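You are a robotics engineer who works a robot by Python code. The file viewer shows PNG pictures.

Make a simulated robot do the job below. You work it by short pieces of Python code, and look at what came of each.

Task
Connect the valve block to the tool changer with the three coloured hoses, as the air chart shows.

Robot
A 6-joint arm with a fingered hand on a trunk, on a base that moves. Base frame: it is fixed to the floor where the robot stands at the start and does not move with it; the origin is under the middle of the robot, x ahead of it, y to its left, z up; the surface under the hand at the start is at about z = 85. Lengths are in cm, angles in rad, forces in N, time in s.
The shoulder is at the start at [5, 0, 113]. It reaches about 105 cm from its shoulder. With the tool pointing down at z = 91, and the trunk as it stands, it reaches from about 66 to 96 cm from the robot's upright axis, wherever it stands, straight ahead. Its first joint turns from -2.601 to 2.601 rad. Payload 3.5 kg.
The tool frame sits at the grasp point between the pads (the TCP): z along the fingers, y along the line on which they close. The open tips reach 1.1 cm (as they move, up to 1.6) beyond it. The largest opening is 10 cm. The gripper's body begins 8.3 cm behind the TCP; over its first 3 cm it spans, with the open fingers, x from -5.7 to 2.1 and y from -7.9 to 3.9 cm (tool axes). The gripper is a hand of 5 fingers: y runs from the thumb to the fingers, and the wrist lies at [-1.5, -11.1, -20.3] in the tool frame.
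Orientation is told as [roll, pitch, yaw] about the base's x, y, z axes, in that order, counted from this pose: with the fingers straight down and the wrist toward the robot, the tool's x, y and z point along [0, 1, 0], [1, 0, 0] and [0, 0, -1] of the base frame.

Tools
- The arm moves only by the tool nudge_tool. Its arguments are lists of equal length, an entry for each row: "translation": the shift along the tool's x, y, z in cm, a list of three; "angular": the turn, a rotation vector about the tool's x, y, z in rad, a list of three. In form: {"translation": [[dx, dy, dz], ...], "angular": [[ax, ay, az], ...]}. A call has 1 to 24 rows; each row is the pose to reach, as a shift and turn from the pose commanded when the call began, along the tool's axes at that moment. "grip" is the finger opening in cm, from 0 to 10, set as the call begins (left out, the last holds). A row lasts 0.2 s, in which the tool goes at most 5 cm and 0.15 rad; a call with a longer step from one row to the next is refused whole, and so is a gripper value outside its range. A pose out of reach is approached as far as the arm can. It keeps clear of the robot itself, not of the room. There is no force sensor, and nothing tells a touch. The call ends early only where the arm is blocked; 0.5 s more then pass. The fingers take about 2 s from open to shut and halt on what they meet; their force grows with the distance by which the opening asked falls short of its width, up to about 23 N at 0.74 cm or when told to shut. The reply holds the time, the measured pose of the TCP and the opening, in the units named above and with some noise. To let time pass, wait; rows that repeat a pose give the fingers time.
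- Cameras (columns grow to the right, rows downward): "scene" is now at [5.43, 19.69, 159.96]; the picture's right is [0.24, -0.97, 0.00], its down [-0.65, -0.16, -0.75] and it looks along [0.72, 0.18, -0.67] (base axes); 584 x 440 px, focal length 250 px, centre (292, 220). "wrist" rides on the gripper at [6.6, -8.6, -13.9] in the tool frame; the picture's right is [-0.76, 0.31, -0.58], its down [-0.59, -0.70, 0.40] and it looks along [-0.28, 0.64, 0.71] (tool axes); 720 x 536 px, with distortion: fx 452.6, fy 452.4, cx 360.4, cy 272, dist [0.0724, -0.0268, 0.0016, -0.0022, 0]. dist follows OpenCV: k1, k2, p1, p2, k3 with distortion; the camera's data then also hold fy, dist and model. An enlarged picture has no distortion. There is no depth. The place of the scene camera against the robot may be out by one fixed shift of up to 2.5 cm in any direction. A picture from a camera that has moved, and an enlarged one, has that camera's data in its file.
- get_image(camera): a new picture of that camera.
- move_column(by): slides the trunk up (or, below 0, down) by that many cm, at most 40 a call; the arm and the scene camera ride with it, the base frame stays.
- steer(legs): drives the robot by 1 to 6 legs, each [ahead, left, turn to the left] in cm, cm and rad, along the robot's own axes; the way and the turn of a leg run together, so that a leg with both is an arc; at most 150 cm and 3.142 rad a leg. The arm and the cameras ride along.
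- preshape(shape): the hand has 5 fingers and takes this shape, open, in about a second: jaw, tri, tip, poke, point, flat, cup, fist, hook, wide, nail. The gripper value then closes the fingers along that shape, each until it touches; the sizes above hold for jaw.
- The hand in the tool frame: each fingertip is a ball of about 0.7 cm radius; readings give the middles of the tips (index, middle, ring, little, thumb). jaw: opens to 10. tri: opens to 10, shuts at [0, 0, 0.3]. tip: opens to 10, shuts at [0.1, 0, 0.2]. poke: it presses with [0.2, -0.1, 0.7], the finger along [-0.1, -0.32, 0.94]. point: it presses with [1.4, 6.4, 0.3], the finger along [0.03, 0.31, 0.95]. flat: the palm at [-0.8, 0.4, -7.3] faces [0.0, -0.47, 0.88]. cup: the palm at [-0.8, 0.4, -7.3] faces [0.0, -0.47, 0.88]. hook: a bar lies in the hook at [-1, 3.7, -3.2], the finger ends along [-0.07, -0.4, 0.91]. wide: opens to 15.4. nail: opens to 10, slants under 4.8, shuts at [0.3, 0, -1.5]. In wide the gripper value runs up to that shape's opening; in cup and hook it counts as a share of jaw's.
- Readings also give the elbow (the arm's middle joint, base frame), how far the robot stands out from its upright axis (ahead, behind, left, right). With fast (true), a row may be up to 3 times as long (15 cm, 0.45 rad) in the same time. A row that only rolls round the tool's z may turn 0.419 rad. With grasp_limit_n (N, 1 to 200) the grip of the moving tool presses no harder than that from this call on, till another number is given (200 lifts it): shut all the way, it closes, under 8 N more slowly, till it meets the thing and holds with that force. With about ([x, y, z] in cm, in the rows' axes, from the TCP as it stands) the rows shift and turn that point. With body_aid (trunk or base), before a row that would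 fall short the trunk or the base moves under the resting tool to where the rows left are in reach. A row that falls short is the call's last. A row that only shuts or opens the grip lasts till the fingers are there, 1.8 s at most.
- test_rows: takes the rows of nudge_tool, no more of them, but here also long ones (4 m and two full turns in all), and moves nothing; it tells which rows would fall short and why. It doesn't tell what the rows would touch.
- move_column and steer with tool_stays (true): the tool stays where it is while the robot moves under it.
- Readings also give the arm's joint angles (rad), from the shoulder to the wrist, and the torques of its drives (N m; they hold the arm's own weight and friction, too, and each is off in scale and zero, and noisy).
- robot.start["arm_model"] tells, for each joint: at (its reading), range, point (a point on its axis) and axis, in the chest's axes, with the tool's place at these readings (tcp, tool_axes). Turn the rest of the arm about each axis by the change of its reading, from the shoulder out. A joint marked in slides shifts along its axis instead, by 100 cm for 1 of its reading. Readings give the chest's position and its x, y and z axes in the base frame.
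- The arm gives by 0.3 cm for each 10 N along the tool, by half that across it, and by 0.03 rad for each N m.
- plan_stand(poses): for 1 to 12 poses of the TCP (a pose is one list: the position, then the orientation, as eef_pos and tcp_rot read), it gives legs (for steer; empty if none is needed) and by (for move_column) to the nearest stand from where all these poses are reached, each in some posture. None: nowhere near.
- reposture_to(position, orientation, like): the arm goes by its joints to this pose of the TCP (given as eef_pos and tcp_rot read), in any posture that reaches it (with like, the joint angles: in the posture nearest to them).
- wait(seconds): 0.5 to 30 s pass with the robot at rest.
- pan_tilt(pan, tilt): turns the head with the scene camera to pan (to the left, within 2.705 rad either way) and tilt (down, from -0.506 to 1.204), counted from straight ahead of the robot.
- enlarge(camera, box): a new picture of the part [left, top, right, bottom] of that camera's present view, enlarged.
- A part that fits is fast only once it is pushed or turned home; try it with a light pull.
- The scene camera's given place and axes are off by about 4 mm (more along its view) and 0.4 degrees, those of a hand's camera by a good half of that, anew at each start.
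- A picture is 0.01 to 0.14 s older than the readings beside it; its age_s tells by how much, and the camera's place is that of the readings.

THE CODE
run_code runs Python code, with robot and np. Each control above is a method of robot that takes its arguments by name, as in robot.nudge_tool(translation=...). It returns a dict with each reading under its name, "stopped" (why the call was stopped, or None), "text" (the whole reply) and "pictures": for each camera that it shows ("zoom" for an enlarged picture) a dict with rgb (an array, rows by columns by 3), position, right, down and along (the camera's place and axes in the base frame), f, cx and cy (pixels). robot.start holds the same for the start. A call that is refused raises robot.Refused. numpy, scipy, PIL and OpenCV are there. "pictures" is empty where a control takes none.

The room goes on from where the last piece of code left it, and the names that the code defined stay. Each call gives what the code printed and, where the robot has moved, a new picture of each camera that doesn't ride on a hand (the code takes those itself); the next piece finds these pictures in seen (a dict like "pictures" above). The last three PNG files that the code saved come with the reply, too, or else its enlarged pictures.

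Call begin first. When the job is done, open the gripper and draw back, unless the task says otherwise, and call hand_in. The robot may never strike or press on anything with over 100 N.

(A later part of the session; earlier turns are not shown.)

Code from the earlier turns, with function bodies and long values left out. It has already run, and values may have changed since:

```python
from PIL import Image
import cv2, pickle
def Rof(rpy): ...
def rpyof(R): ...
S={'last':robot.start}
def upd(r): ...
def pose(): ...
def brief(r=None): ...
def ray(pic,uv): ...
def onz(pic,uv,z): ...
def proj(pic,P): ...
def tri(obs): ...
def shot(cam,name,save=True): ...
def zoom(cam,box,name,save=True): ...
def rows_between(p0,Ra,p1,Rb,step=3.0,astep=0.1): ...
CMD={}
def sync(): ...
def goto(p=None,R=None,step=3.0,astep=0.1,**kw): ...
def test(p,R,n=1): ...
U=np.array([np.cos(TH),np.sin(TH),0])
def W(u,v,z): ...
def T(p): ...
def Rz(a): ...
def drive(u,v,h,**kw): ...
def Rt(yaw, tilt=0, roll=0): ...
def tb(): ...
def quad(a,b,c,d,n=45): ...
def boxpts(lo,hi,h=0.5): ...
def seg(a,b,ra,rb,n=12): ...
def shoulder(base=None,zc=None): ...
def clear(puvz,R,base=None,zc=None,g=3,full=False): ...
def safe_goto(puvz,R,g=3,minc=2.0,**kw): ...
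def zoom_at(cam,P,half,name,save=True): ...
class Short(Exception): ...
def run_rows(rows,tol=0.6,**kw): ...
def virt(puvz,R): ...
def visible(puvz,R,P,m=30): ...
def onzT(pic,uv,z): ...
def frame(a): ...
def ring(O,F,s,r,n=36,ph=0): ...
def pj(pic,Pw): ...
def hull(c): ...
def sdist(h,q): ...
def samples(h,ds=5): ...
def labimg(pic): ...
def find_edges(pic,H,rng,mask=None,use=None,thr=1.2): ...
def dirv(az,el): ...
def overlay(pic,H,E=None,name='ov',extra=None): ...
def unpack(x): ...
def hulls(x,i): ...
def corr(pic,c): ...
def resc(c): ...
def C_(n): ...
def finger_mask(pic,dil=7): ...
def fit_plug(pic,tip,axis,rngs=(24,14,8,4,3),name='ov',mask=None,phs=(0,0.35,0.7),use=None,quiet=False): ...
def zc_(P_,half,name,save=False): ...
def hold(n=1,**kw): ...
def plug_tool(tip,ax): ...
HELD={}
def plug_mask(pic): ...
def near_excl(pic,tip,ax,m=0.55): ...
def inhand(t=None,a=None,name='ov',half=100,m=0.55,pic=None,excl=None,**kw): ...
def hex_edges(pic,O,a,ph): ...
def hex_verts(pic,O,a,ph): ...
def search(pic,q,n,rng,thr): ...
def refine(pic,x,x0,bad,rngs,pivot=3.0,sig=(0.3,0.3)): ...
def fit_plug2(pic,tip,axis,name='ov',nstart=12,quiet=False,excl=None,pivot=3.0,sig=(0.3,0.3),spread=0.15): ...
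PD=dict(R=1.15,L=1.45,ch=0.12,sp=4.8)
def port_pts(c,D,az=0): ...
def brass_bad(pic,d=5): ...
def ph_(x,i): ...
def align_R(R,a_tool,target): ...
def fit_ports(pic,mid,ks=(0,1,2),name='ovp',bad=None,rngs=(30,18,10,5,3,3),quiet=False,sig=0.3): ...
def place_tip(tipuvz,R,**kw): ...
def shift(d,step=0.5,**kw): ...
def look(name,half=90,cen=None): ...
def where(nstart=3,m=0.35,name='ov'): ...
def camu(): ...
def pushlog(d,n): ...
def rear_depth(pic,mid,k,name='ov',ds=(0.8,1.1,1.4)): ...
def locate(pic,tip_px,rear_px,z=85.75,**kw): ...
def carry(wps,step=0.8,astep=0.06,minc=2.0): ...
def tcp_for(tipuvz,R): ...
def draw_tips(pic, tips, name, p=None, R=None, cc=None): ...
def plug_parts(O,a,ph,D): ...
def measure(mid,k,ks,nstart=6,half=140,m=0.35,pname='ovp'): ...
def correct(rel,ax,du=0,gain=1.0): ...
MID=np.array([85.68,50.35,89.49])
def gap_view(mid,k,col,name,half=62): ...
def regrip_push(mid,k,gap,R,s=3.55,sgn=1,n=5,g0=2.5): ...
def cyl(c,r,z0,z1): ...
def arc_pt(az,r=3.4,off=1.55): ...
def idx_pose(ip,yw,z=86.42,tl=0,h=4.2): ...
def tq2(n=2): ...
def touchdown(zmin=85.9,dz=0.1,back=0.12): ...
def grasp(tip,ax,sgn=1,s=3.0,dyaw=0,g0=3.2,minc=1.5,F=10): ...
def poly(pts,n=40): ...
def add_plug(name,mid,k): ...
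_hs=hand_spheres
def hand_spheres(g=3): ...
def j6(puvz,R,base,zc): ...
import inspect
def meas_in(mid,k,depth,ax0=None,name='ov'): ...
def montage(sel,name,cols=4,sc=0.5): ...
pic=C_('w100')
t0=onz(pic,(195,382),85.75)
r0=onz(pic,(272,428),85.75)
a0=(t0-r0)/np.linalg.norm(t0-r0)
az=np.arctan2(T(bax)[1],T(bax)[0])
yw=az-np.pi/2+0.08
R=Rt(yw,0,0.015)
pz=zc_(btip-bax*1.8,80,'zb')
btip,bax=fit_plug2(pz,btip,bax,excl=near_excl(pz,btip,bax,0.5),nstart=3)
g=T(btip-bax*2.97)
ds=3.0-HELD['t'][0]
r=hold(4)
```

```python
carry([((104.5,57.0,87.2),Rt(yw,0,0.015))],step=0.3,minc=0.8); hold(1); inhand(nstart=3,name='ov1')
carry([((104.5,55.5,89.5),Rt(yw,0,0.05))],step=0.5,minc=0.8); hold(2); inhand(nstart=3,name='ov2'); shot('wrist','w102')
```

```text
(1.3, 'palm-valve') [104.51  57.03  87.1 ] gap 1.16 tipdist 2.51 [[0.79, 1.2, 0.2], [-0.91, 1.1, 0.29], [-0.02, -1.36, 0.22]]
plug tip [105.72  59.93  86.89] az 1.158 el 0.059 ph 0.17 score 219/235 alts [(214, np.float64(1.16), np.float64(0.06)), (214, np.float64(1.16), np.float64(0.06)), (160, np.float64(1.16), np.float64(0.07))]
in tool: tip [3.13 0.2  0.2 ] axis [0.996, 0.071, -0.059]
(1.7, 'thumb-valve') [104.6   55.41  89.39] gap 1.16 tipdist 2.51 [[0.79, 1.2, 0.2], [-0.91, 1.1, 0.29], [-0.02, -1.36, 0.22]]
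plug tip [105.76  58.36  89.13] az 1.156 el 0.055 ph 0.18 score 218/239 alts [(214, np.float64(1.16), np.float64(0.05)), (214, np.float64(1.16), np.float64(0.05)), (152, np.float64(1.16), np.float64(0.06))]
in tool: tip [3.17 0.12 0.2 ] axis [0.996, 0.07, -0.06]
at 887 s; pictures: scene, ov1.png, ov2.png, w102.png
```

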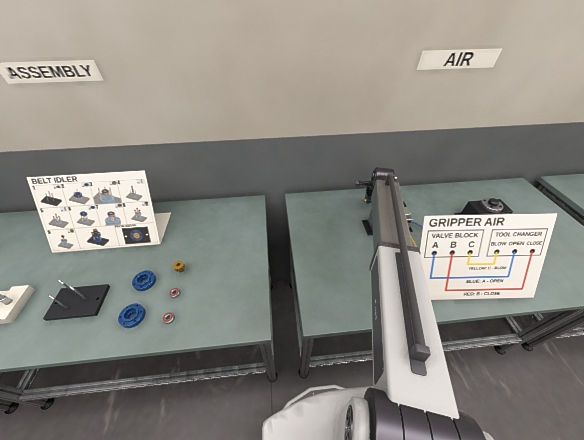

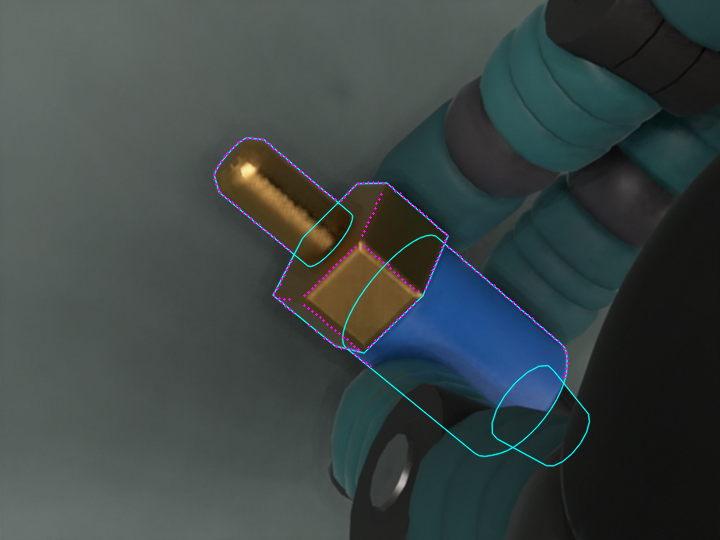

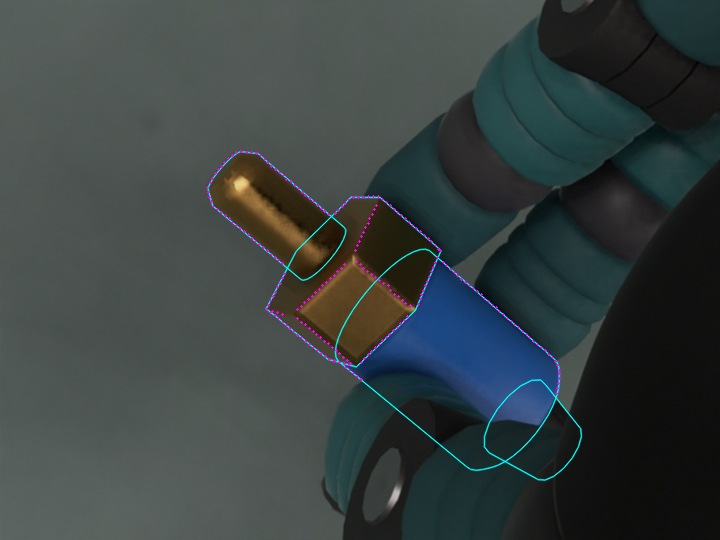

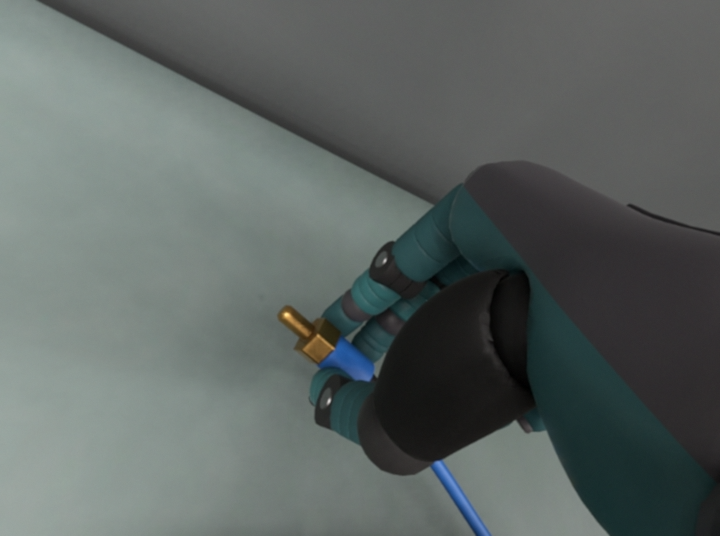

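```python
Rv=align_R(Rt(-np.pi/2,0,-0.12),HELD['a'],U); PA=np.array(MID)+[0,PD['sp'],0]
path=[((103.5,52,95),Rt(-0.34,0,0.05)),((101.5,46,99.5),Rt(-0.3,0,0.05)),((95,42,100.5),Rt(-0.15,0,0.05)),((87,42,100.5),Rt(-0.15,0,0.1)),((82,47,100.5),Rt(-0.6,0,0.05)),((80.5,53,99),Rt(-1.1,0,-0.05)),((79.5,55,94),Rt(-1.45,0,-0.12)),(tcp_for(PA+[-2.8,0,0],Rv),Rv),(tcp_for(PA+[1.36,0,0],Rv),Rv)]
for p_,R_ in path: print(np.round(p_,1),clear(p_,R_,g=1.5),j6(p_,R_,None,None))
carry(path[:2],step=0.8,minc=1.5); hold(1); inhand(nstart=3); shot('wrist','w103')
```

```text
[103.5  52.   95. ] L=78.1 thumb-valve 3.5 boom-chart 4.6 palm-valve 5.2 fing-valve 7.8 0.915
[101.5  46.   99.5] L=78.7 boom-chart 4.0 thumb-valve 4.6 fing-valve 6.6 palm-valve 7.5 0.981
[ 95.   42.  100.5] L=75.6 fing-valve 3.8 thumb-valve 4.0 boom-chart 4.2 palm-valve 8.7 1.041
[ 87.   42.  100.5] L=69.9 fing-valve 3.7 thumb-valve 4.5 boom-chart 4.8 wrist-chart 6.8 1.107
[ 82.   47.  100.5] L=60.4 palm-chart 2.1 wrist-chart 2.2 thumb-chart 4.2 boom-chart 4.5 0.989
[80.5 53.  99. ] L=56.2 palm-chart 1.9 wrist-chart 3.4 fing-valve 5.6 thumb-chart 6.5 1.055
[79.5 55.  94. ] L=57.8 fing-plugVB 4.1 fing-valve 5.4 palm-chart 5.8 thumb-plugVB 6.2 1.218
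[79.7 55.1 89.9] L=60.6 fing-plugVB 2.0 fing-valve 4.2 thumb-plugVB 5.0 thumb-valve 5.1 1.273
[83.9 55.1 89.9] L=64.6 fing-valve 0.2 thumb-valve 1.1 fing-plugVB 1.6 palm-valve 1.6 1.292
(2.3, 'thumb-valve') [103.46  52.    94.85] gap 1.17 tipdist 2.51 [[0.79, 1.2, 0.2], [-0.91, 1.1, 0.29], [-0.02, -1.36, 0.22]]
(3.6, 'thumb-valve') [101.42  46.1   99.56] gap 1.12 tipdist 2.51 [[0.79, 1.2, 0.2], [-0.91, 1.1, 0.29], [-0.02, -1.36, 0.22]]
plug tip [102.45  49.09  99.17] az 1.216 el 0.064 ph 0.19 score 221/237 alts [(214, np.float64(1.22), np.float64(0.06)), (214, np.float64(1.22), np.float64(0.06)), (153, np.float64(1.22), np.float64(0.06))]
in tool: tip [3.17 0.12 0.38] axis [0.997, 0.044, -0.068]
at 892 s; pictures: scene, ov.png, w103.png
```

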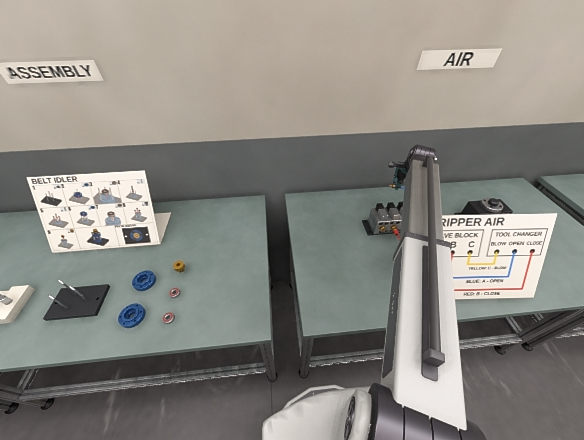

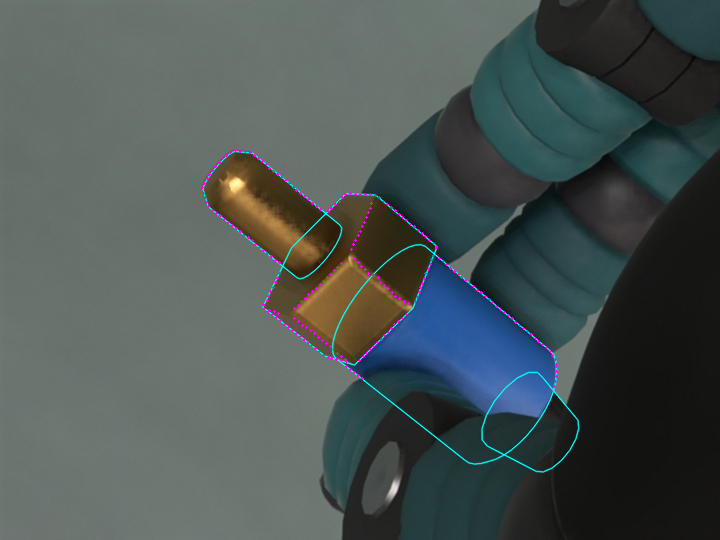

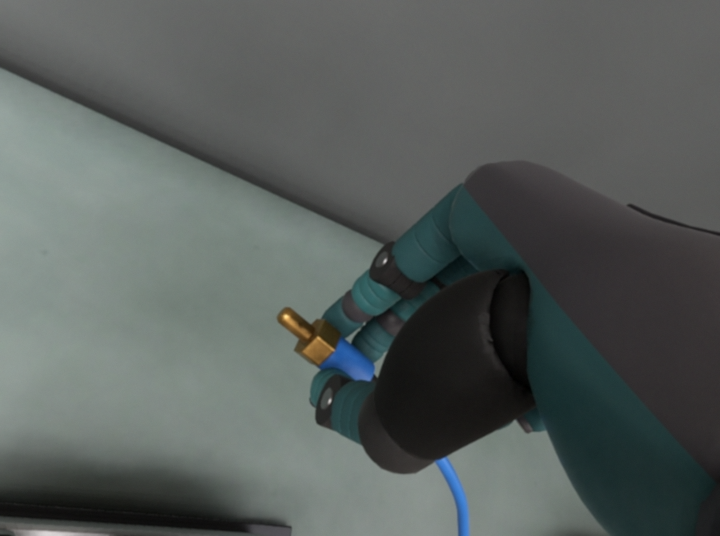

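```python
carry([((95,42.5,100.3),Rt(-0.25,0,0.05)),((87,43,100.3),Rt(-0.35,0,0.1))],step=0.9,minc=2); hold(1); inhand(nstart=3); shot('wrist','w104')
zoom_at('scene',W(88,35,90),70,'zs')
```

```text
(3.2, 'thumb-valve') [ 94.87  42.35 100.17] gap 1.12 tipdist 2.51 [[0.79, 1.2, 0.2], [-0.91, 1.1, 0.29], [-0.02, -1.36, 0.22]]
(3.3, 'fing-valve') [ 86.91  42.99 100.09] gap 1.12 tipdist 2.51 [[0.79, 1.2, 0.2], [-0.91, 1.1, 0.29], [-0.02, -1.36, 0.22]]
plug tip [88.05 45.91 99.87] az 1.187 el 0.038 ph 0.23 score 220/235 alts [(218, np.float64(1.19), np.float64(0.04)), (152, np.float64(1.19), np.float64(0.04)), (152, np.float64(1.19), np.float64(0.04))]
in tool: tip [3.13 0.06 0.21] axis [0.999, 0.03, -0.041]
at 897 s; pictures: scene, ov.png, w104.png, zs.png
```

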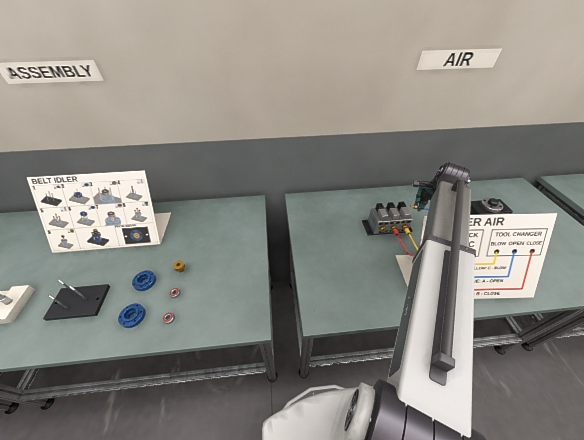

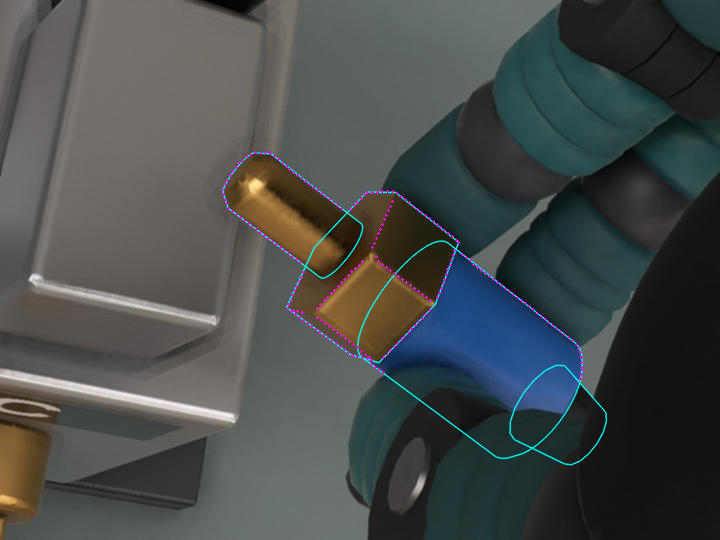

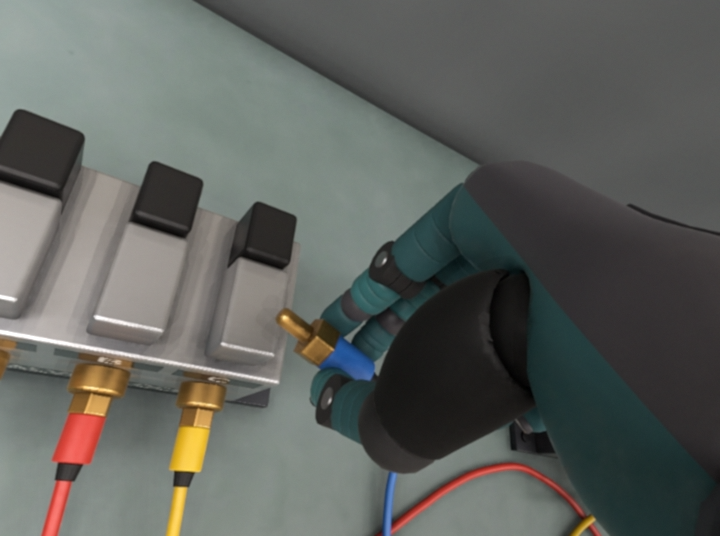

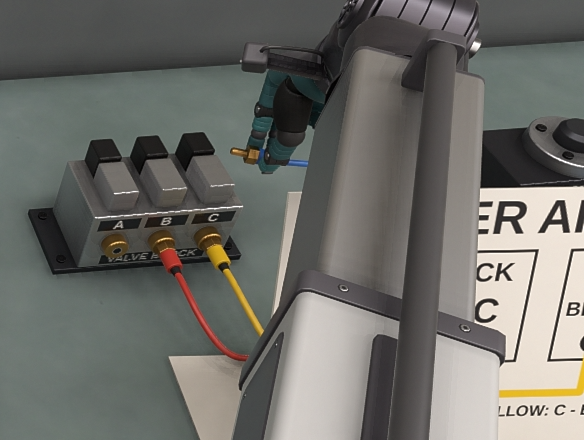

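```python
carry([((84,49,100),Rt(-0.7,0,0.08)),((81.8,54.5,98),Rt(-1.1,0,-0.03))],step=0.8,astep=0.05,minc=2); hold(1); inhand(nstart=3,name='ov1')
carry([((79.8,55.5,93.5),Rt(-1.4,0,-0.12))],step=0.6,astep=0.04,minc=2); hold(1); inhand(nstart=3,name='ov2'); shot('wrist','w105')
```

```text
(3.1, 'fing-valve') [83.96 49.   99.88] gap 1.14 tipdist 2.61 [[0.83, 1.23, 0.38], [-0.9, 1.26, 0.27], [-0.02, -1.36, 0.22]]
(2.8, 'palm-chart') [81.64 54.43 97.97] gap 1.15 tipdist 2.52 [[0.89, 1.37, 0.29], [-0.88, 1.08, 0.3], [0.04, -1.29, 0.3]]
plug tip [84.58 55.76 97.76] az 0.397 el 0.073 ph 0.11 score 218/235 alts [(205, np.float64(0.4), np.float64(0.08)), (205, np.float64(0.4), np.float64(0.08)), (157, np.float64(0.39), np.float64(0.06))]
in tool: tip [3.17 0.15 0.21] axis [0.994, 0.077, -0.073]
(4.0, 'fing-plugVB') [79.77 55.55 93.42] gap 1.06 tipdist 2.53 [[0.89, 1.37, 0.29], [-0.86, 1.16, 0.36], [0.01, -1.26, 0.24]]
plug tip [83.06 55.93 93.2 ] az 0.139 el 0.078 ph 0.03 score 219/235 alts [(212, np.float64(0.14), np.float64(0.08)), (212, np.float64(0.14), np.float64(0.08)), (168, np.float64(0.14), np.float64(0.08))]
in tool: tip [3.31 0.17 0.24] axis [0.996, 0.046, -0.076]
at 905 s; pictures: scene, ov1.png, ov2.png, w105.png
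```

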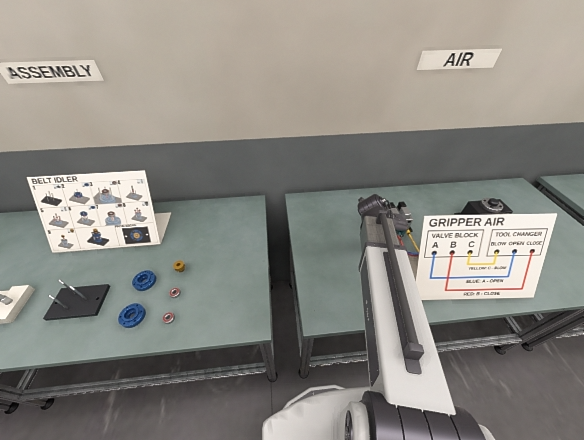

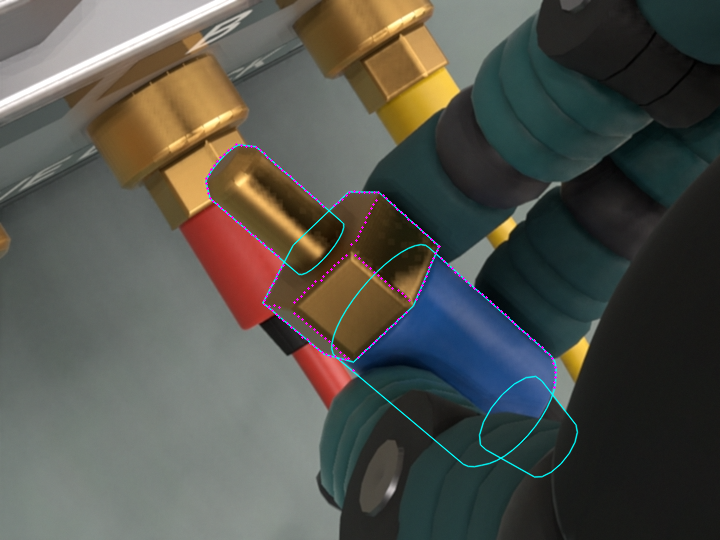

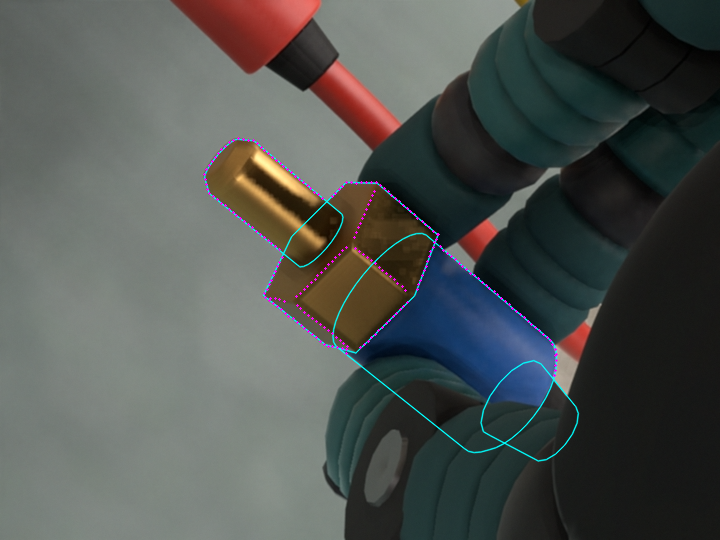

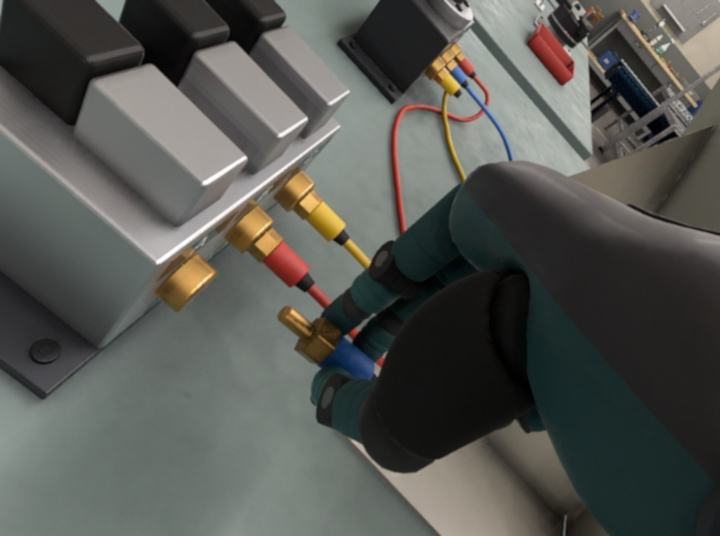

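```python
HELD['t']=np.array([3.2,0.14,0.23]); HELD['a']=np.array([0.996,0.05,-0.074]); HELD['a']/=np.linalg.norm(HELD['a'])
Rv=align_R(Rt(-np.pi/2,0,-0.12),HELD['a'],U); pre=tcp_for(PA+[-1.6,0,0],Rv)
carry([(pre+[-0.8,0.2,0.8],Rv),(pre,Rv)],step=0.5,astep=0.04,minc=1.5); hold(3)
mid,rel,ax=measure(MID,0,[0,1],half=170,nstart=3); shot('wrist','w106')
```

```text
(2.3, 'fing-plugVB') [80.12 55.56 90.84] gap 1.06 tipdist 2.53 [[0.89, 1.37, 0.29], [-0.86, 1.16, 0.36], [0.01, -1.26, 0.24]]
(1.7, 'fing-plugVB') [80.85 55.16 89.9 ] gap 1.07 tipdist 2.50 [[0.75, 1.33, 0.3], [-0.86, 1.16, 0.36], [0.01, -1.26, 0.24]]
plug tip [83.99 55.29 89.48] az 0.008 el 0.000 ph 0.03 score 303/331 alts [(292, np.float64(0.01), np.float64(-0.0)), (292, np.float64(0.01), np.float64(-0.0)), (215, np.float64(0.01), np.float64(-0.0))]
in tool: tip [ 3.19 -0.    0.18] axis [0.996, 0.046, -0.074]
mid port [85.66 50.39 89.43] score 73/88 sd [0.01 0.02 0.02]
REL tip-port [-1.68  0.13  0.05] axis [1.0, 0.008, 0.0]
at 908 s; pictures: scene, ov.png, ovp.png, w106.png
```

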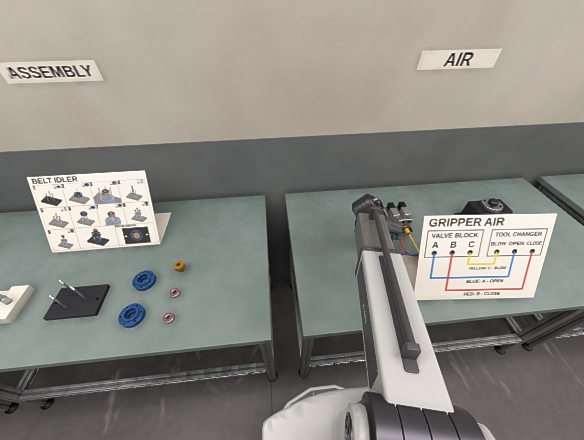

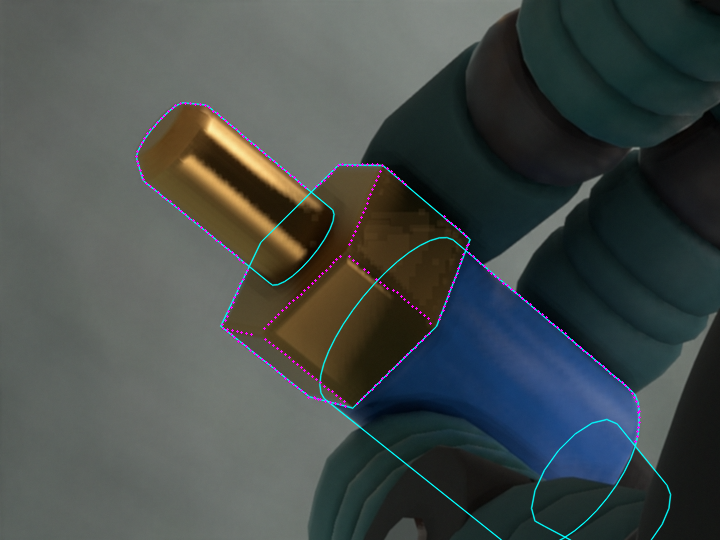

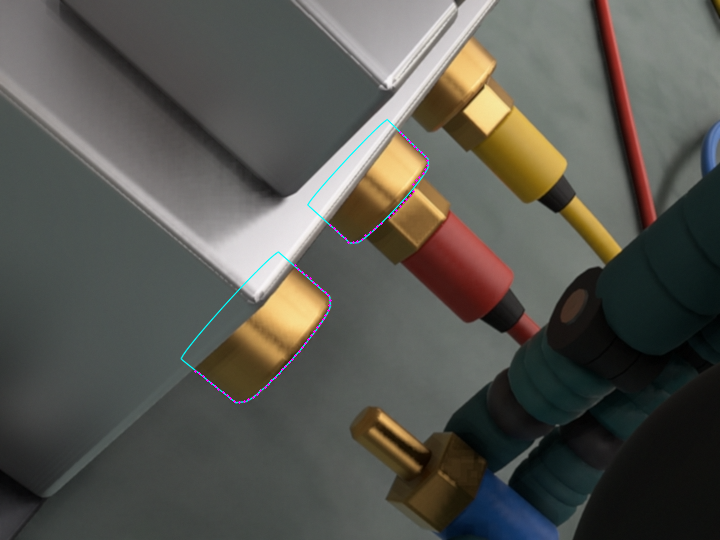

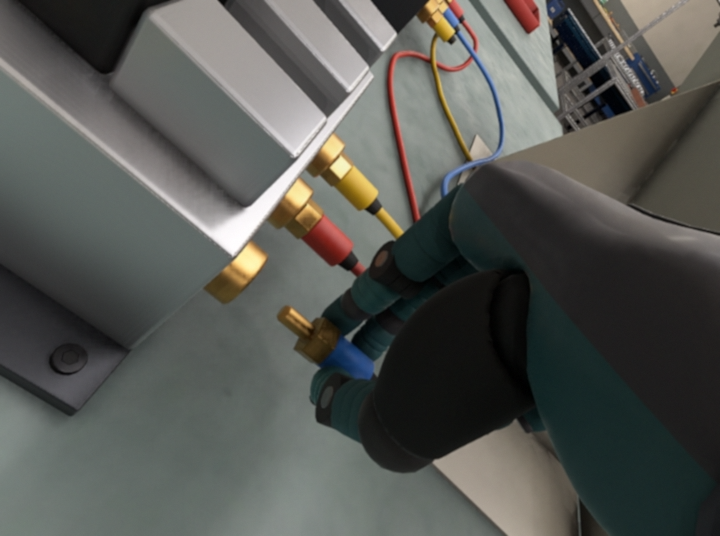

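```python
correct(rel,ax,1.15); hold(3)
mid,rel,ax=measure(mid,0,[0,1],half=170,nstart=3); print(camu(),T(CMD['p']),clear(T(CMD['p'])+[1.9,0,0],CMD['R'],g=1.5))
```

```text
plug tip [85.02 55.03 89.54] az -0.025 el -0.020 ph 1.06 score 294/331 alts [(285, np.float64(-0.03), np.float64(-0.02)), (224, np.float64(-0.02), np.float64(-0.02)), (224, np.float64(-0.02), np.float64(-0.02))]
in tool: tip [3.09 0.17 0.18] axis [0.996, 0.07, -0.053]
mid port [85.65 50.32 89.49] score 62/74 sd [0.01 0.02 0.03]
REL tip-port [-0.63 -0.07  0.05] axis [0.999, -0.025, -0.02]
[82.04 55.25 90.02] [82.05 55.05 89.9 ] L=65.2 fing-valve 0.2 thumb-valve 1.0 palm-valve 1.5 fing-plugVB 1.6
at 910 s; pictures: scene, ov.png, ovp.png
```

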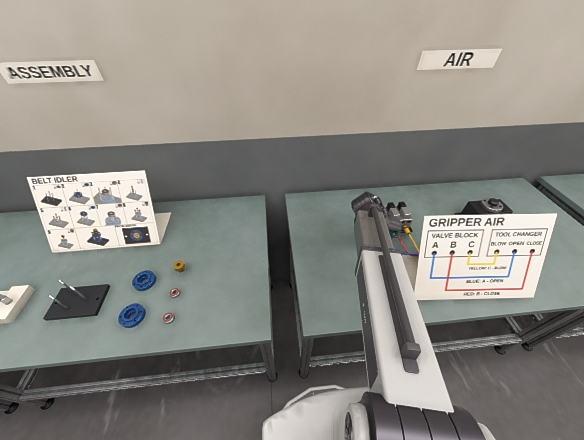

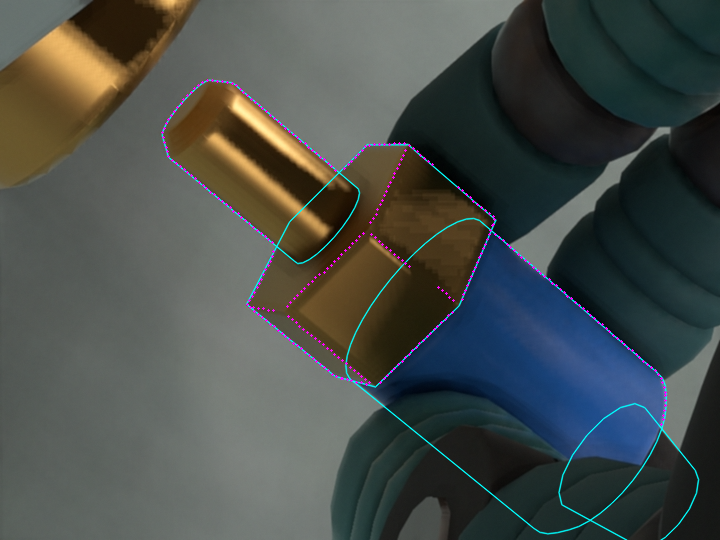

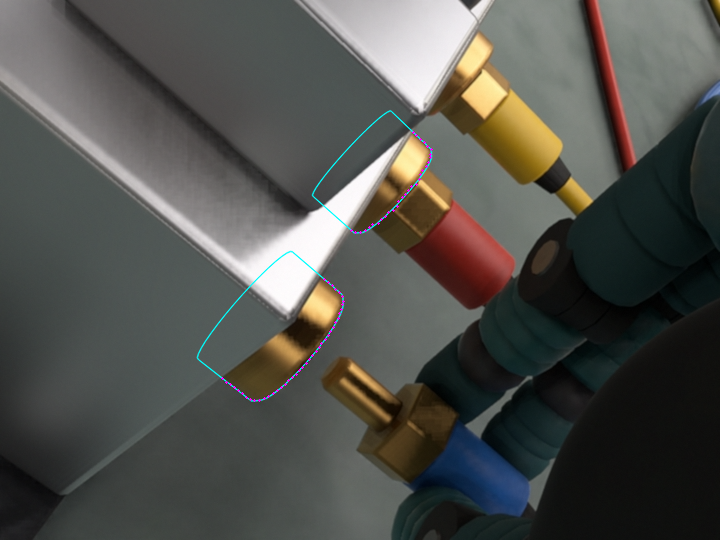

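```python
shift([0.15,0.06,-0.03],step=0.15); pushlog([0.3,0,0],3); hold(1)
tip,ax,_=meas_in(mid,0,0.42); look('lk')
```

```text
cmd [82.5  55.11 89.87] tcp(cam) [82.46 55.32 89.97] lag [ 0.04 -0.21 -0.1 ] tq [-0.33, 18.19, -0.99, -5.86, -0.95, -0.12, 0.03] gap 1.16
cmd [82.8  55.11 89.87] tcp(cam) [82.81 55.35 89.83] lag [-0.01 -0.23  0.04] tq [-0.22, 17.85, -0.64, -5.33, -1.02, -0.13, 0.03] gap 1.16
cmd [83.1  55.11 89.87] tcp(cam) [83.01 55.3  89.89] lag [ 0.1  -0.19 -0.02] tq [-0.65, 18.63, -0.68, -4.06, -1.02, 0.36, 0.18] gap 1.15
plug tip [85.92 55.13 89.43] az -0.002 el -0.001 ph 0.02 score 253/281 alts [(247, np.float64(-0.0), np.float64(-0.0)), (247, np.float64(-0.0), np.float64(-0.0)), (247, np.float64(-0.0), np.float64(-0.0)), (246, np.float64(-0.0), np.float64(-0.0))]
in tool: tip [3.09 0.05 0.33] axis [0.996, 0.049, -0.074]
[[0.86, 1.16, 0.27], [-0.91, 1.15, 0.33], [-2.27, -1.93, -5.57], [-3.23, -1.67, -6.27], [0.01, -1.26, 0.24]] [-0.49, 17.85, -0.23, -4.21, -0.91, 0.43, 0.12]
at 914 s; pictures: scene, ov.png, lk.png
```

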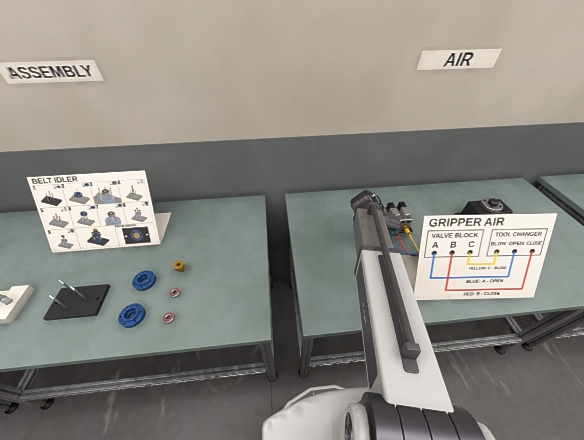

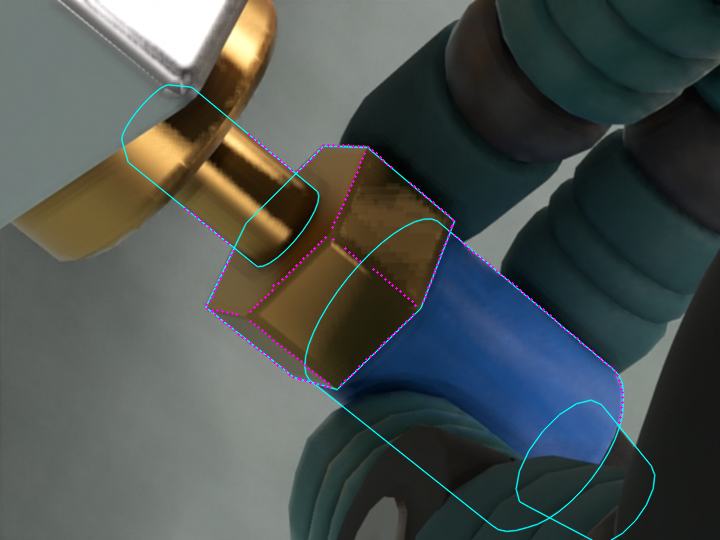

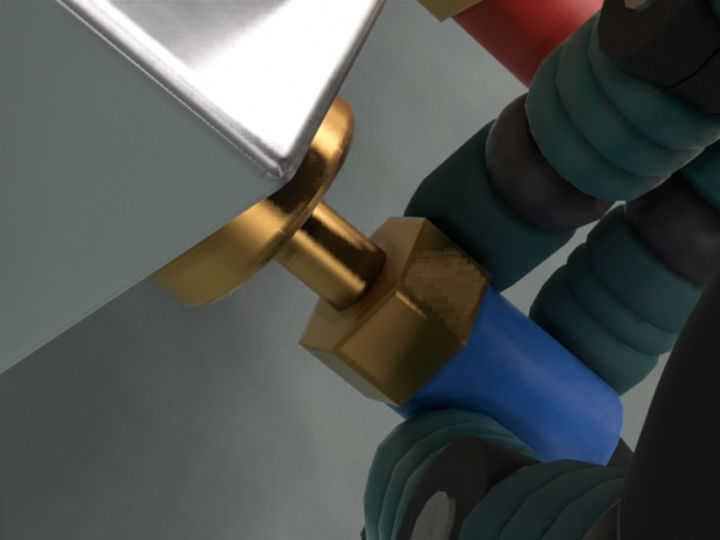

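```python
pushlog([0.25,0,0],1); hold(3,grip=0,grasp_limit_n=200); hold(1)
tip,ax,(t_,a_)=meas_in(mid,0,0.55,name='ov1'); print(S['last']['fingertips'])
if np.hypot(T(ax)[1],T(ax)[2])>0.04:
    HELD['t']=t_-0.3*a_; HELD['a']=a_; correct(np.zeros(3),ax,0.0); hold(2); tip,ax,_=meas_in(mid,0,0.55,name='ov1')
for i in range(5):
    pushlog([0.25,0,0],1)
    if S['last']['joint torques'][3]>13: break
hold(1); tip,ax,_=meas_in(mid,0,1.25,name='ov2'); print(S['last']['fingertips'])
```

```text
cmd [83.35 55.11 89.87] tcp(cam) [83.13 55.37 89.95] lag [ 0.22 -0.26 -0.08] tq [-2.24, 19.23, -0.74, -0.62, -0.69, 1.13, 0.22] gap 1.16
plug tip [86.12 55.11 89.48] az 0.018 el -0.006 ph 0.04 score 236/261 alts [(234, np.float64(0.02), np.float64(-0.01)), (234, np.float64(0.02), np.float64(-0.01)), (234, np.float64(0.02), np.float64(-0.01)), (233, np.float64(0.02), np.float64(-0.01))]
in tool: tip [3.06 0.07 0.28] axis [0.997, 0.024, -0.073]
[[0.91, 1.26, 0.39], [-0.81, 1.14, 0.37], [-2.27, -1.93, -5.57], [-3.24, -1.66, -6.24], [0.01, -1.26, 0.24]]
cmd [83.6  55.11 89.87] tcp(cam) [83.57 55.34 89.86] lag [ 0.03 -0.23  0.02] tq [-1.49, 19.12, -0.44, -1.72, -0.77, 0.88, 0.1] gap 0.88
cmd [83.85 55.11 89.87] tcp(cam) [83.66 55.38 89.87] lag [ 0.19 -0.27 -0.  ] tq [-1.93, 19.73, -0.47, 1.72, -0.53, 1.44, 0.14] gap 0.86
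cmd [84.1  55.11 89.87] tcp(cam) [83.89 55.3  89.95] lag [ 0.21 -0.19 -0.08] tq [-2.0, 20.79, -0.6, 2.87, -0.74, 1.85, 0.38] gap 0.89
cmd [84.35 55.11 89.87] tcp(cam) [83.88 55.34 89.78] lag [ 0.47 -0.23  0.09] tq [-3.58, 20.63, -0.47, 6.96, -0.69, 2.53, 0.34] gap 0.92
cmd [84.6  55.11 89.87] tcp(cam) [84.19 55.2  89.89] lag [ 0.41 -0.09 -0.02] tq [-4.89, 21.6, -0.51, 8.68, -0.34, 3.25, 0.5] gap 0.89
plug tip [86.74 55.16 89.5 ] az 0.036 el 0.004 ph 0.04 score 196/209 alts [(195, np.float64(0.04), np.float64(0.0)), (195, np.float64(0.04), np.float64(0.0)), (195, np.float64(0.03), np.float64(0.0)), (194, np.float64(0.04), np.float64(0.0))]
in tool: tip [ 2.74 -0.05  0.15] axis [0.996, 0.009, -0.089]
[[0.73, 1.28, 0.26], [-1.06, 1.13, 0.34], [-2.27, -1.93, -5.57], [-3.24, -1.66, -6.24], [-0.36, -1.26, 0.25]]
at 920 s; pictures: scene, ov1.png, ov2.png
```

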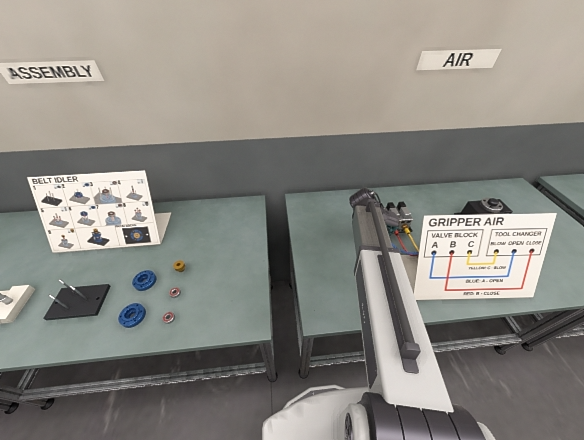

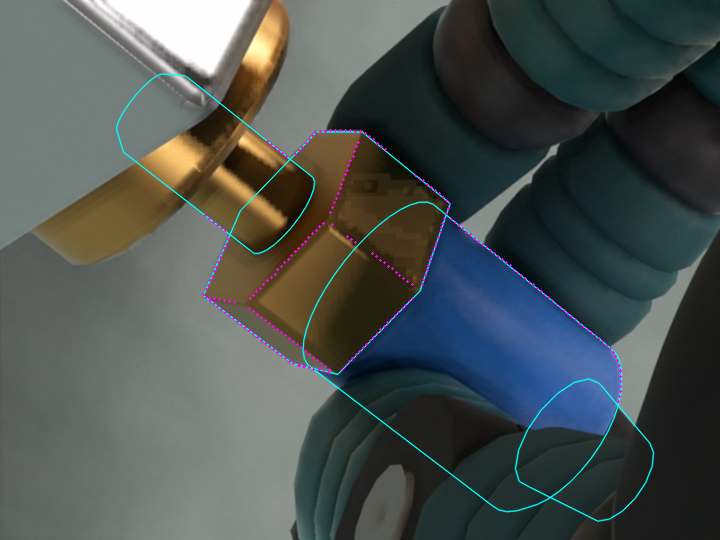

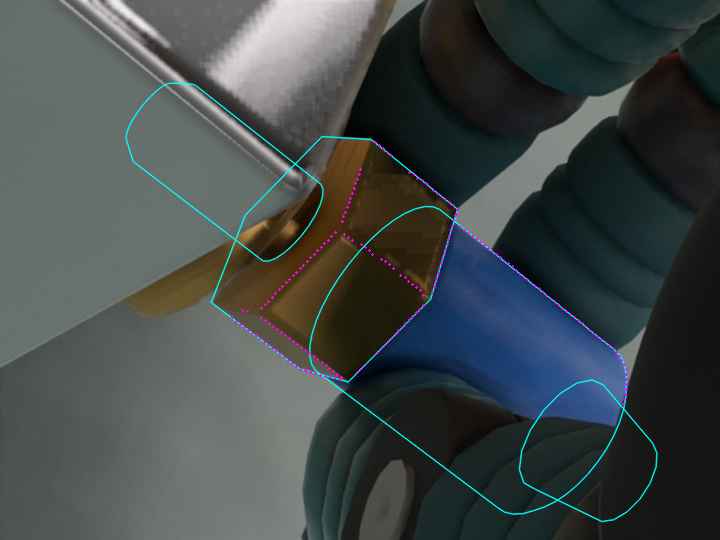

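```python
shift([0,0.08,0],step=0.1)
for i in range(3):
    pushlog([0.2,0,0],1)
    if S['last']['joint torques'][3]>17: break
hold(1); tip,ax,_=meas_in(mid,0,1.3,name='ov2'); print(S['last']['fingertips'])
```

```text
cmd [84.8  55.19 89.87] tcp(cam) [84.4  55.33 89.85] lag [ 0.4  -0.14  0.03] tq [-4.27, 20.46, -0.02, 6.71, -0.28, 2.59, 0.42] gap 0.89
cmd [85.   55.19 89.87] tcp(cam) [84.55 55.25 89.85] lag [ 0.45 -0.06  0.02] tq [-5.96, 20.15, -0.37, 6.61, 0.13, 2.97, 0.44] gap 0.75
cmd [85.2  55.19 89.87] tcp(cam) [84.7  55.22 89.8 ] lag [ 0.5  -0.03  0.08] tq [-5.55, 21.01, -0.72, 11.04, 0.03, 3.8, 0.56] gap 0.8
plug tip [86.98 55.12 89.46] az -0.007 el 0.010 ph 1.09 score 98/102 alts [(97, np.float64(-0.01), np.float64(0.01)), (97, np.float64(-0.01), np.float64(0.0)), (97, np.float64(-0.01), np.float64(0.01)), (96, np.float64(-0.01), np.float64(0.01))]
in tool: tip [2.29 0.13 0.28] axis [0.995, 0.051, -0.088]
[[0.46, 1.07, 0.3], [-1.4, 1.0, 0.35], [-2.27, -1.93, -5.57], [-3.24, -1.66, -6.24], [-0.08, -1.32, 0.21]]
at 923 s; pictures: scene, ov2.png
```

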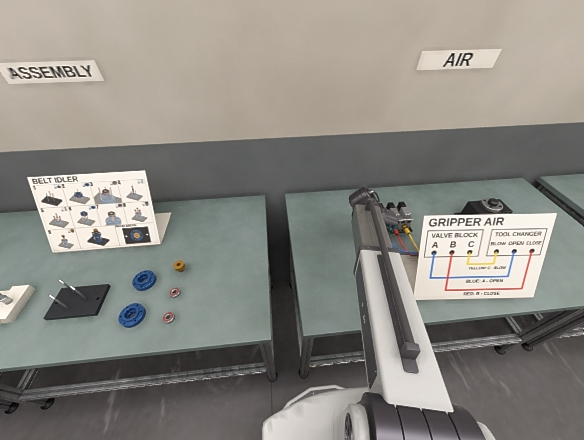

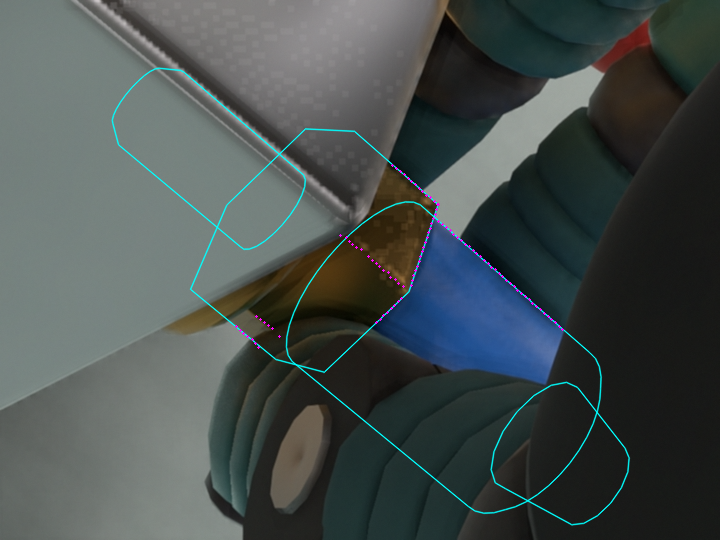

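```python
pushlog([-0.35,0,0],2); hold(3,grip=2.5)
up=-T(CMD['R'][:,2]); print(safe_goto(T(CMD['p'])+[-0.8,0,0.3],CMD['R'],g=2.5,step=0.4,minc=-1))
print(safe_goto(T(CMD['p'])+up*3.5+[-0.8,0,0],CMD['R'],g=2.5,step=0.8,minc=-1))
print(safe_goto((79.3,54.5,96.5),Rt(-np.pi/2,0,-0.2),g=2.5,minc=1.5)); hold(2)
gap_view(MID,0,'b','gv'); shot('wrist','w107')
```

```text
cmd [84.85 55.19 89.87] tcp(cam) [84.64 55.44 89.96] lag [ 0.21 -0.25 -0.09] tq [-3.93, 19.19, -0.36, 3.29, -0.12, 1.98, 0.42] gap 0.9
cmd [84.5  55.19 89.87] tcp(cam) [84.56 55.44 89.79] lag [-0.06 -0.25  0.08] tq [-0.73, 16.82, -0.65, -6.61, -0.51, -0.37, 0.04] gap 0.94
(0.3, 'fing-valve')
(0.6, 'fing-valve')
(4.5, 'palm-chart')
at 930 s; pictures: scene, gv.png, w107.png
```

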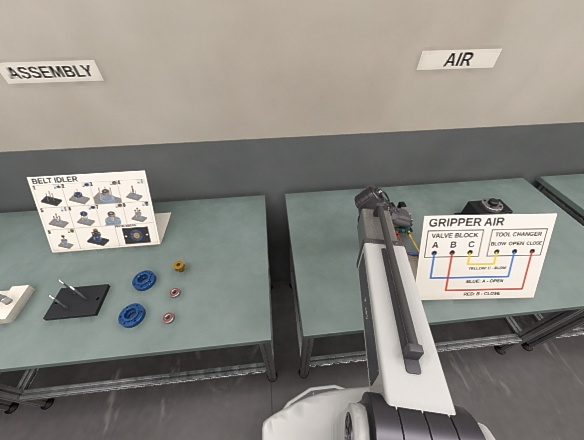

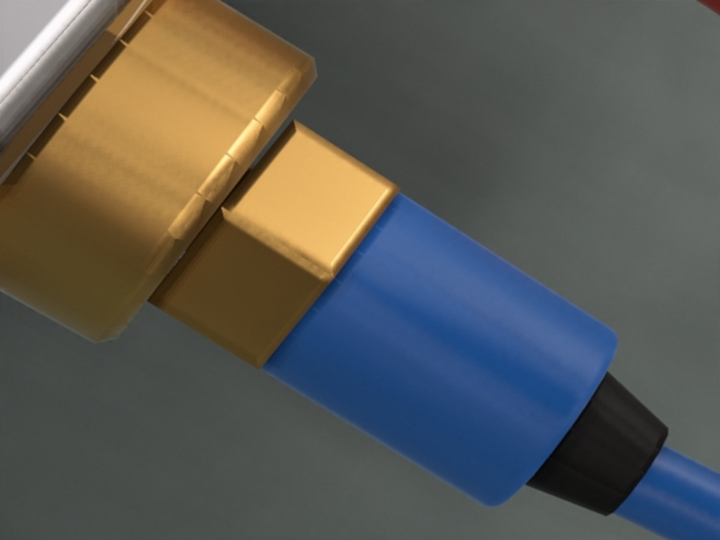

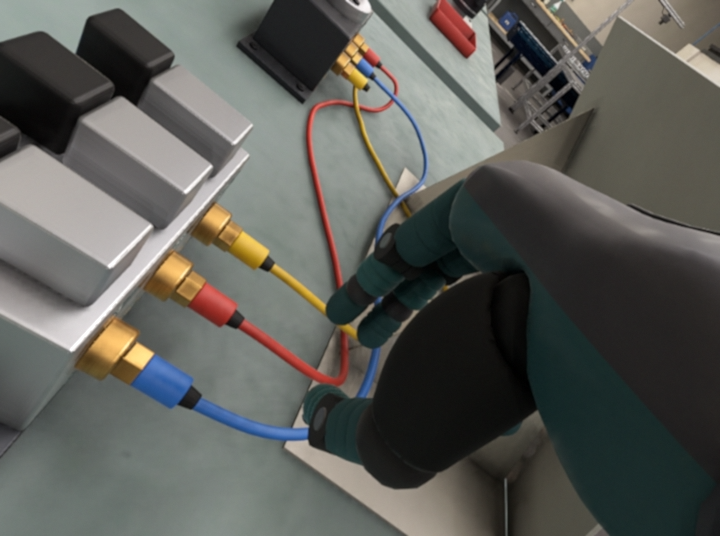

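```python
Rr=Rt(-np.pi/2+0.03,0,-0.12)
regrip_push(mid,0,0.04,Rr,s=3.35,n=3,g0=2.5)
if S['last']['joint torques'][3]<13: pushlog([0.2,0,0],1)
hold(1); tip,ax,_=meas_in(mid,0,1.36,name='ov1'); print(S['last']['fingertips'])
```

```text
(1.8, 'fing-valve')
(0.7, 'fing-valve')
t 932.9 uvz [83.6  55.13 89.78] rot [ 0.   -0.12 -1.54] gap 2.68 q [0.225, 1.381, 0.0, 0.161, -0.782, -1.258, 1.522] stopped None
[[0.51, 1.19, 0.33], [-0.86, 0.6, 0.35], [-2.33, -2.04, -5.21], [-3.12, -1.7, -6.17], [0.25, -1.34, 0.22]] [83.37 55.19 89.72] [-2.49, 19.45, -0.48, -0.1, -0.77, 1.46, 0.26]
cmd [83.82 55.03 89.78] tcp(cam) [83.37 55.24 89.72] lag [ 0.45 -0.22  0.06] tq [-3.04, 20.68, -0.51, 3.02, -0.82, 2.0, 0.33] gap 0.81
cmd [84.02 55.03 89.78] tcp(cam) [83.67 55.27 89.71] lag [ 0.35 -0.24  0.07] tq [-4.32, 20.54, -0.35, 6.03, -0.39, 2.86, 0.51] gap 0.81
cmd [84.22 55.03 89.78] tcp(cam) [83.63 55.27 89.65] lag [ 0.59 -0.25  0.13] tq [-4.96, 21.01, -0.17, 11.55, -0.4, 3.86, 0.58] gap 0.81
cmd [84.42 55.03 89.78] tcp(cam) [83.63 55.17 89.75] lag [ 0.79 -0.15  0.03] tq [-6.22, 25.32, -0.79, 16.84, -0.55, 5.28, 0.73] gap 0.81
plug tip [86.83 54.68 89.03] az -0.037 el -0.016 ph -0.06 score 113/140 alts [(109, np.float64(-0.04), np.float64(-0.02)), (104, np.float64(-0.05), np.float64(-0.03)), (99, np.float64(-0.06), np.float64(-0.03)), (83, np.float64(-0.06), np.float64(-0.03))]
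in tool: tip [3.15 0.27 0.77] axis [0.998, 0.056, 0.018]
[[0.45, 1.15, 0.21], [-0.84, 0.63, 0.33], [-2.33, -1.96, -5.51], [-3.12, -1.7, -6.29], [0.05, -1.29, 0.11]]
at 938 s; pictures: scene, ov1.png
```

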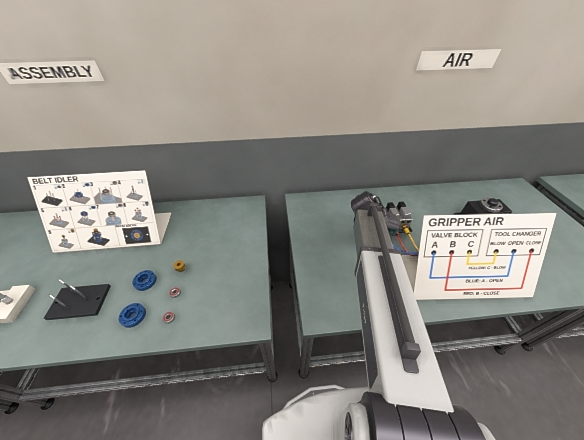

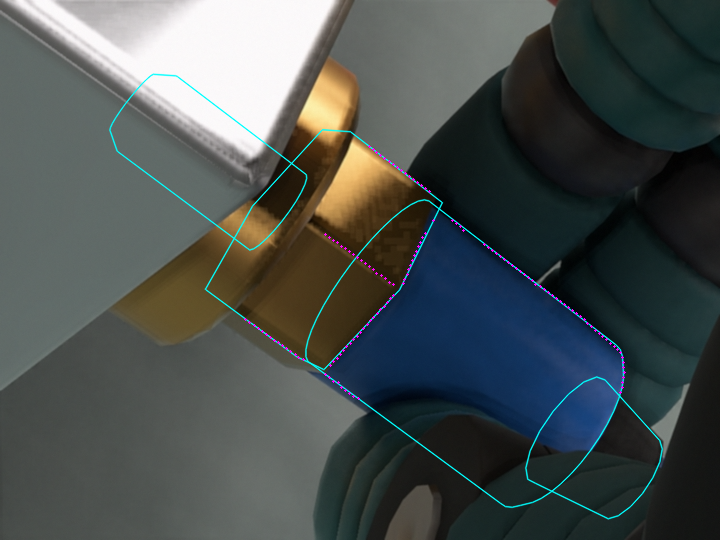

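```python
pushlog([-0.5,0,0],2); pushlog([-0.15,0,0],3); look('lk')
shift([0.35,0,0],step=0.2); hold(3,grip=2.5)
up=-T(CMD['R'][:,2]); print(safe_goto(T(CMD['p'])+up*4+[-0.8,0,0],CMD['R'],g=2.5,step=0.8,minc=-1))
print(safe_goto((79.3,54.5,96.5),Rt(-np.pi/2,0,-0.2),g=2.5,minc=1.5)); hold(2)
ims=[gap_view(MID,0,'b','gvA')['rgb']]
print(safe_goto((79.3,51,96.5),Rt(-np.pi/2,0,-0.2),g=2.5,minc=1.5)); hold(2)
ims+= [gap_view(MID,1,'r','gvB')['rgb'],gap_view(MID,2,'y','gvC')['rgb'],shot('wrist','w108',False)['rgb']]
ims=[cv2.resize(i,(720,540)) for i in ims]
Image.fromarray(np.vstack([np.hstack(ims[:2]),np.hstack(ims[2:])])).save('seatsL.png')
```

```text
cmd [83.92 55.03 89.78] tcp(cam) [83.63 55.2  89.78] lag [ 0.29 -0.18  0.01] tq [-2.42, 22.47, -0.6, 5.81, -0.84, 2.72, 0.35] gap 0.8
cmd [83.42 55.03 89.78] tcp(cam) [83.46 55.21 89.78] lag [-0.04 -0.18  0.01] tq [-1.41, 16.44, -0.67, -3.59, -0.44, 0.6, 0.0] gap 0.5
cmd [83.27 55.03 89.78] tcp(cam) [83.35 55.17 89.65] lag [-0.08 -0.14  0.13] tq [-1.67, 16.05, -0.06, -7.89, -0.33, -0.22, -0.22] gap 0.0
cmd [83.12 55.03 89.78] tcp(cam) [83.3  55.17 89.91] lag [-0.17 -0.14 -0.13] tq [-0.07, 15.44, -0.6, -12.33, -0.49, -1.29, -0.37] gap 0.0
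cmd [82.97 55.03 89.78] tcp(cam) [83.27 55.19 89.92] lag [-0.3  -0.16 -0.13] tq [0.59, 13.86, -0.77, -14.73, -0.63, -1.91, -0.38] gap 0.0
[[1.37, 1.14, 0.28], [-0.94, 0.47, 0.57], [-2.33, -1.96, -5.51], [-3.12, -1.7, -6.29], [0.32, -1.33, 0.28]] [0.59, 13.86, -0.77, -14.73, -0.63, -1.91, -0.38]
(1.1, 'fing-valve')
(4.5, 'palm-chart')
(3.9, 'palm-chart')
at 949 s; pictures: scene, gvB.png, gvC.png, seatsL.png
```

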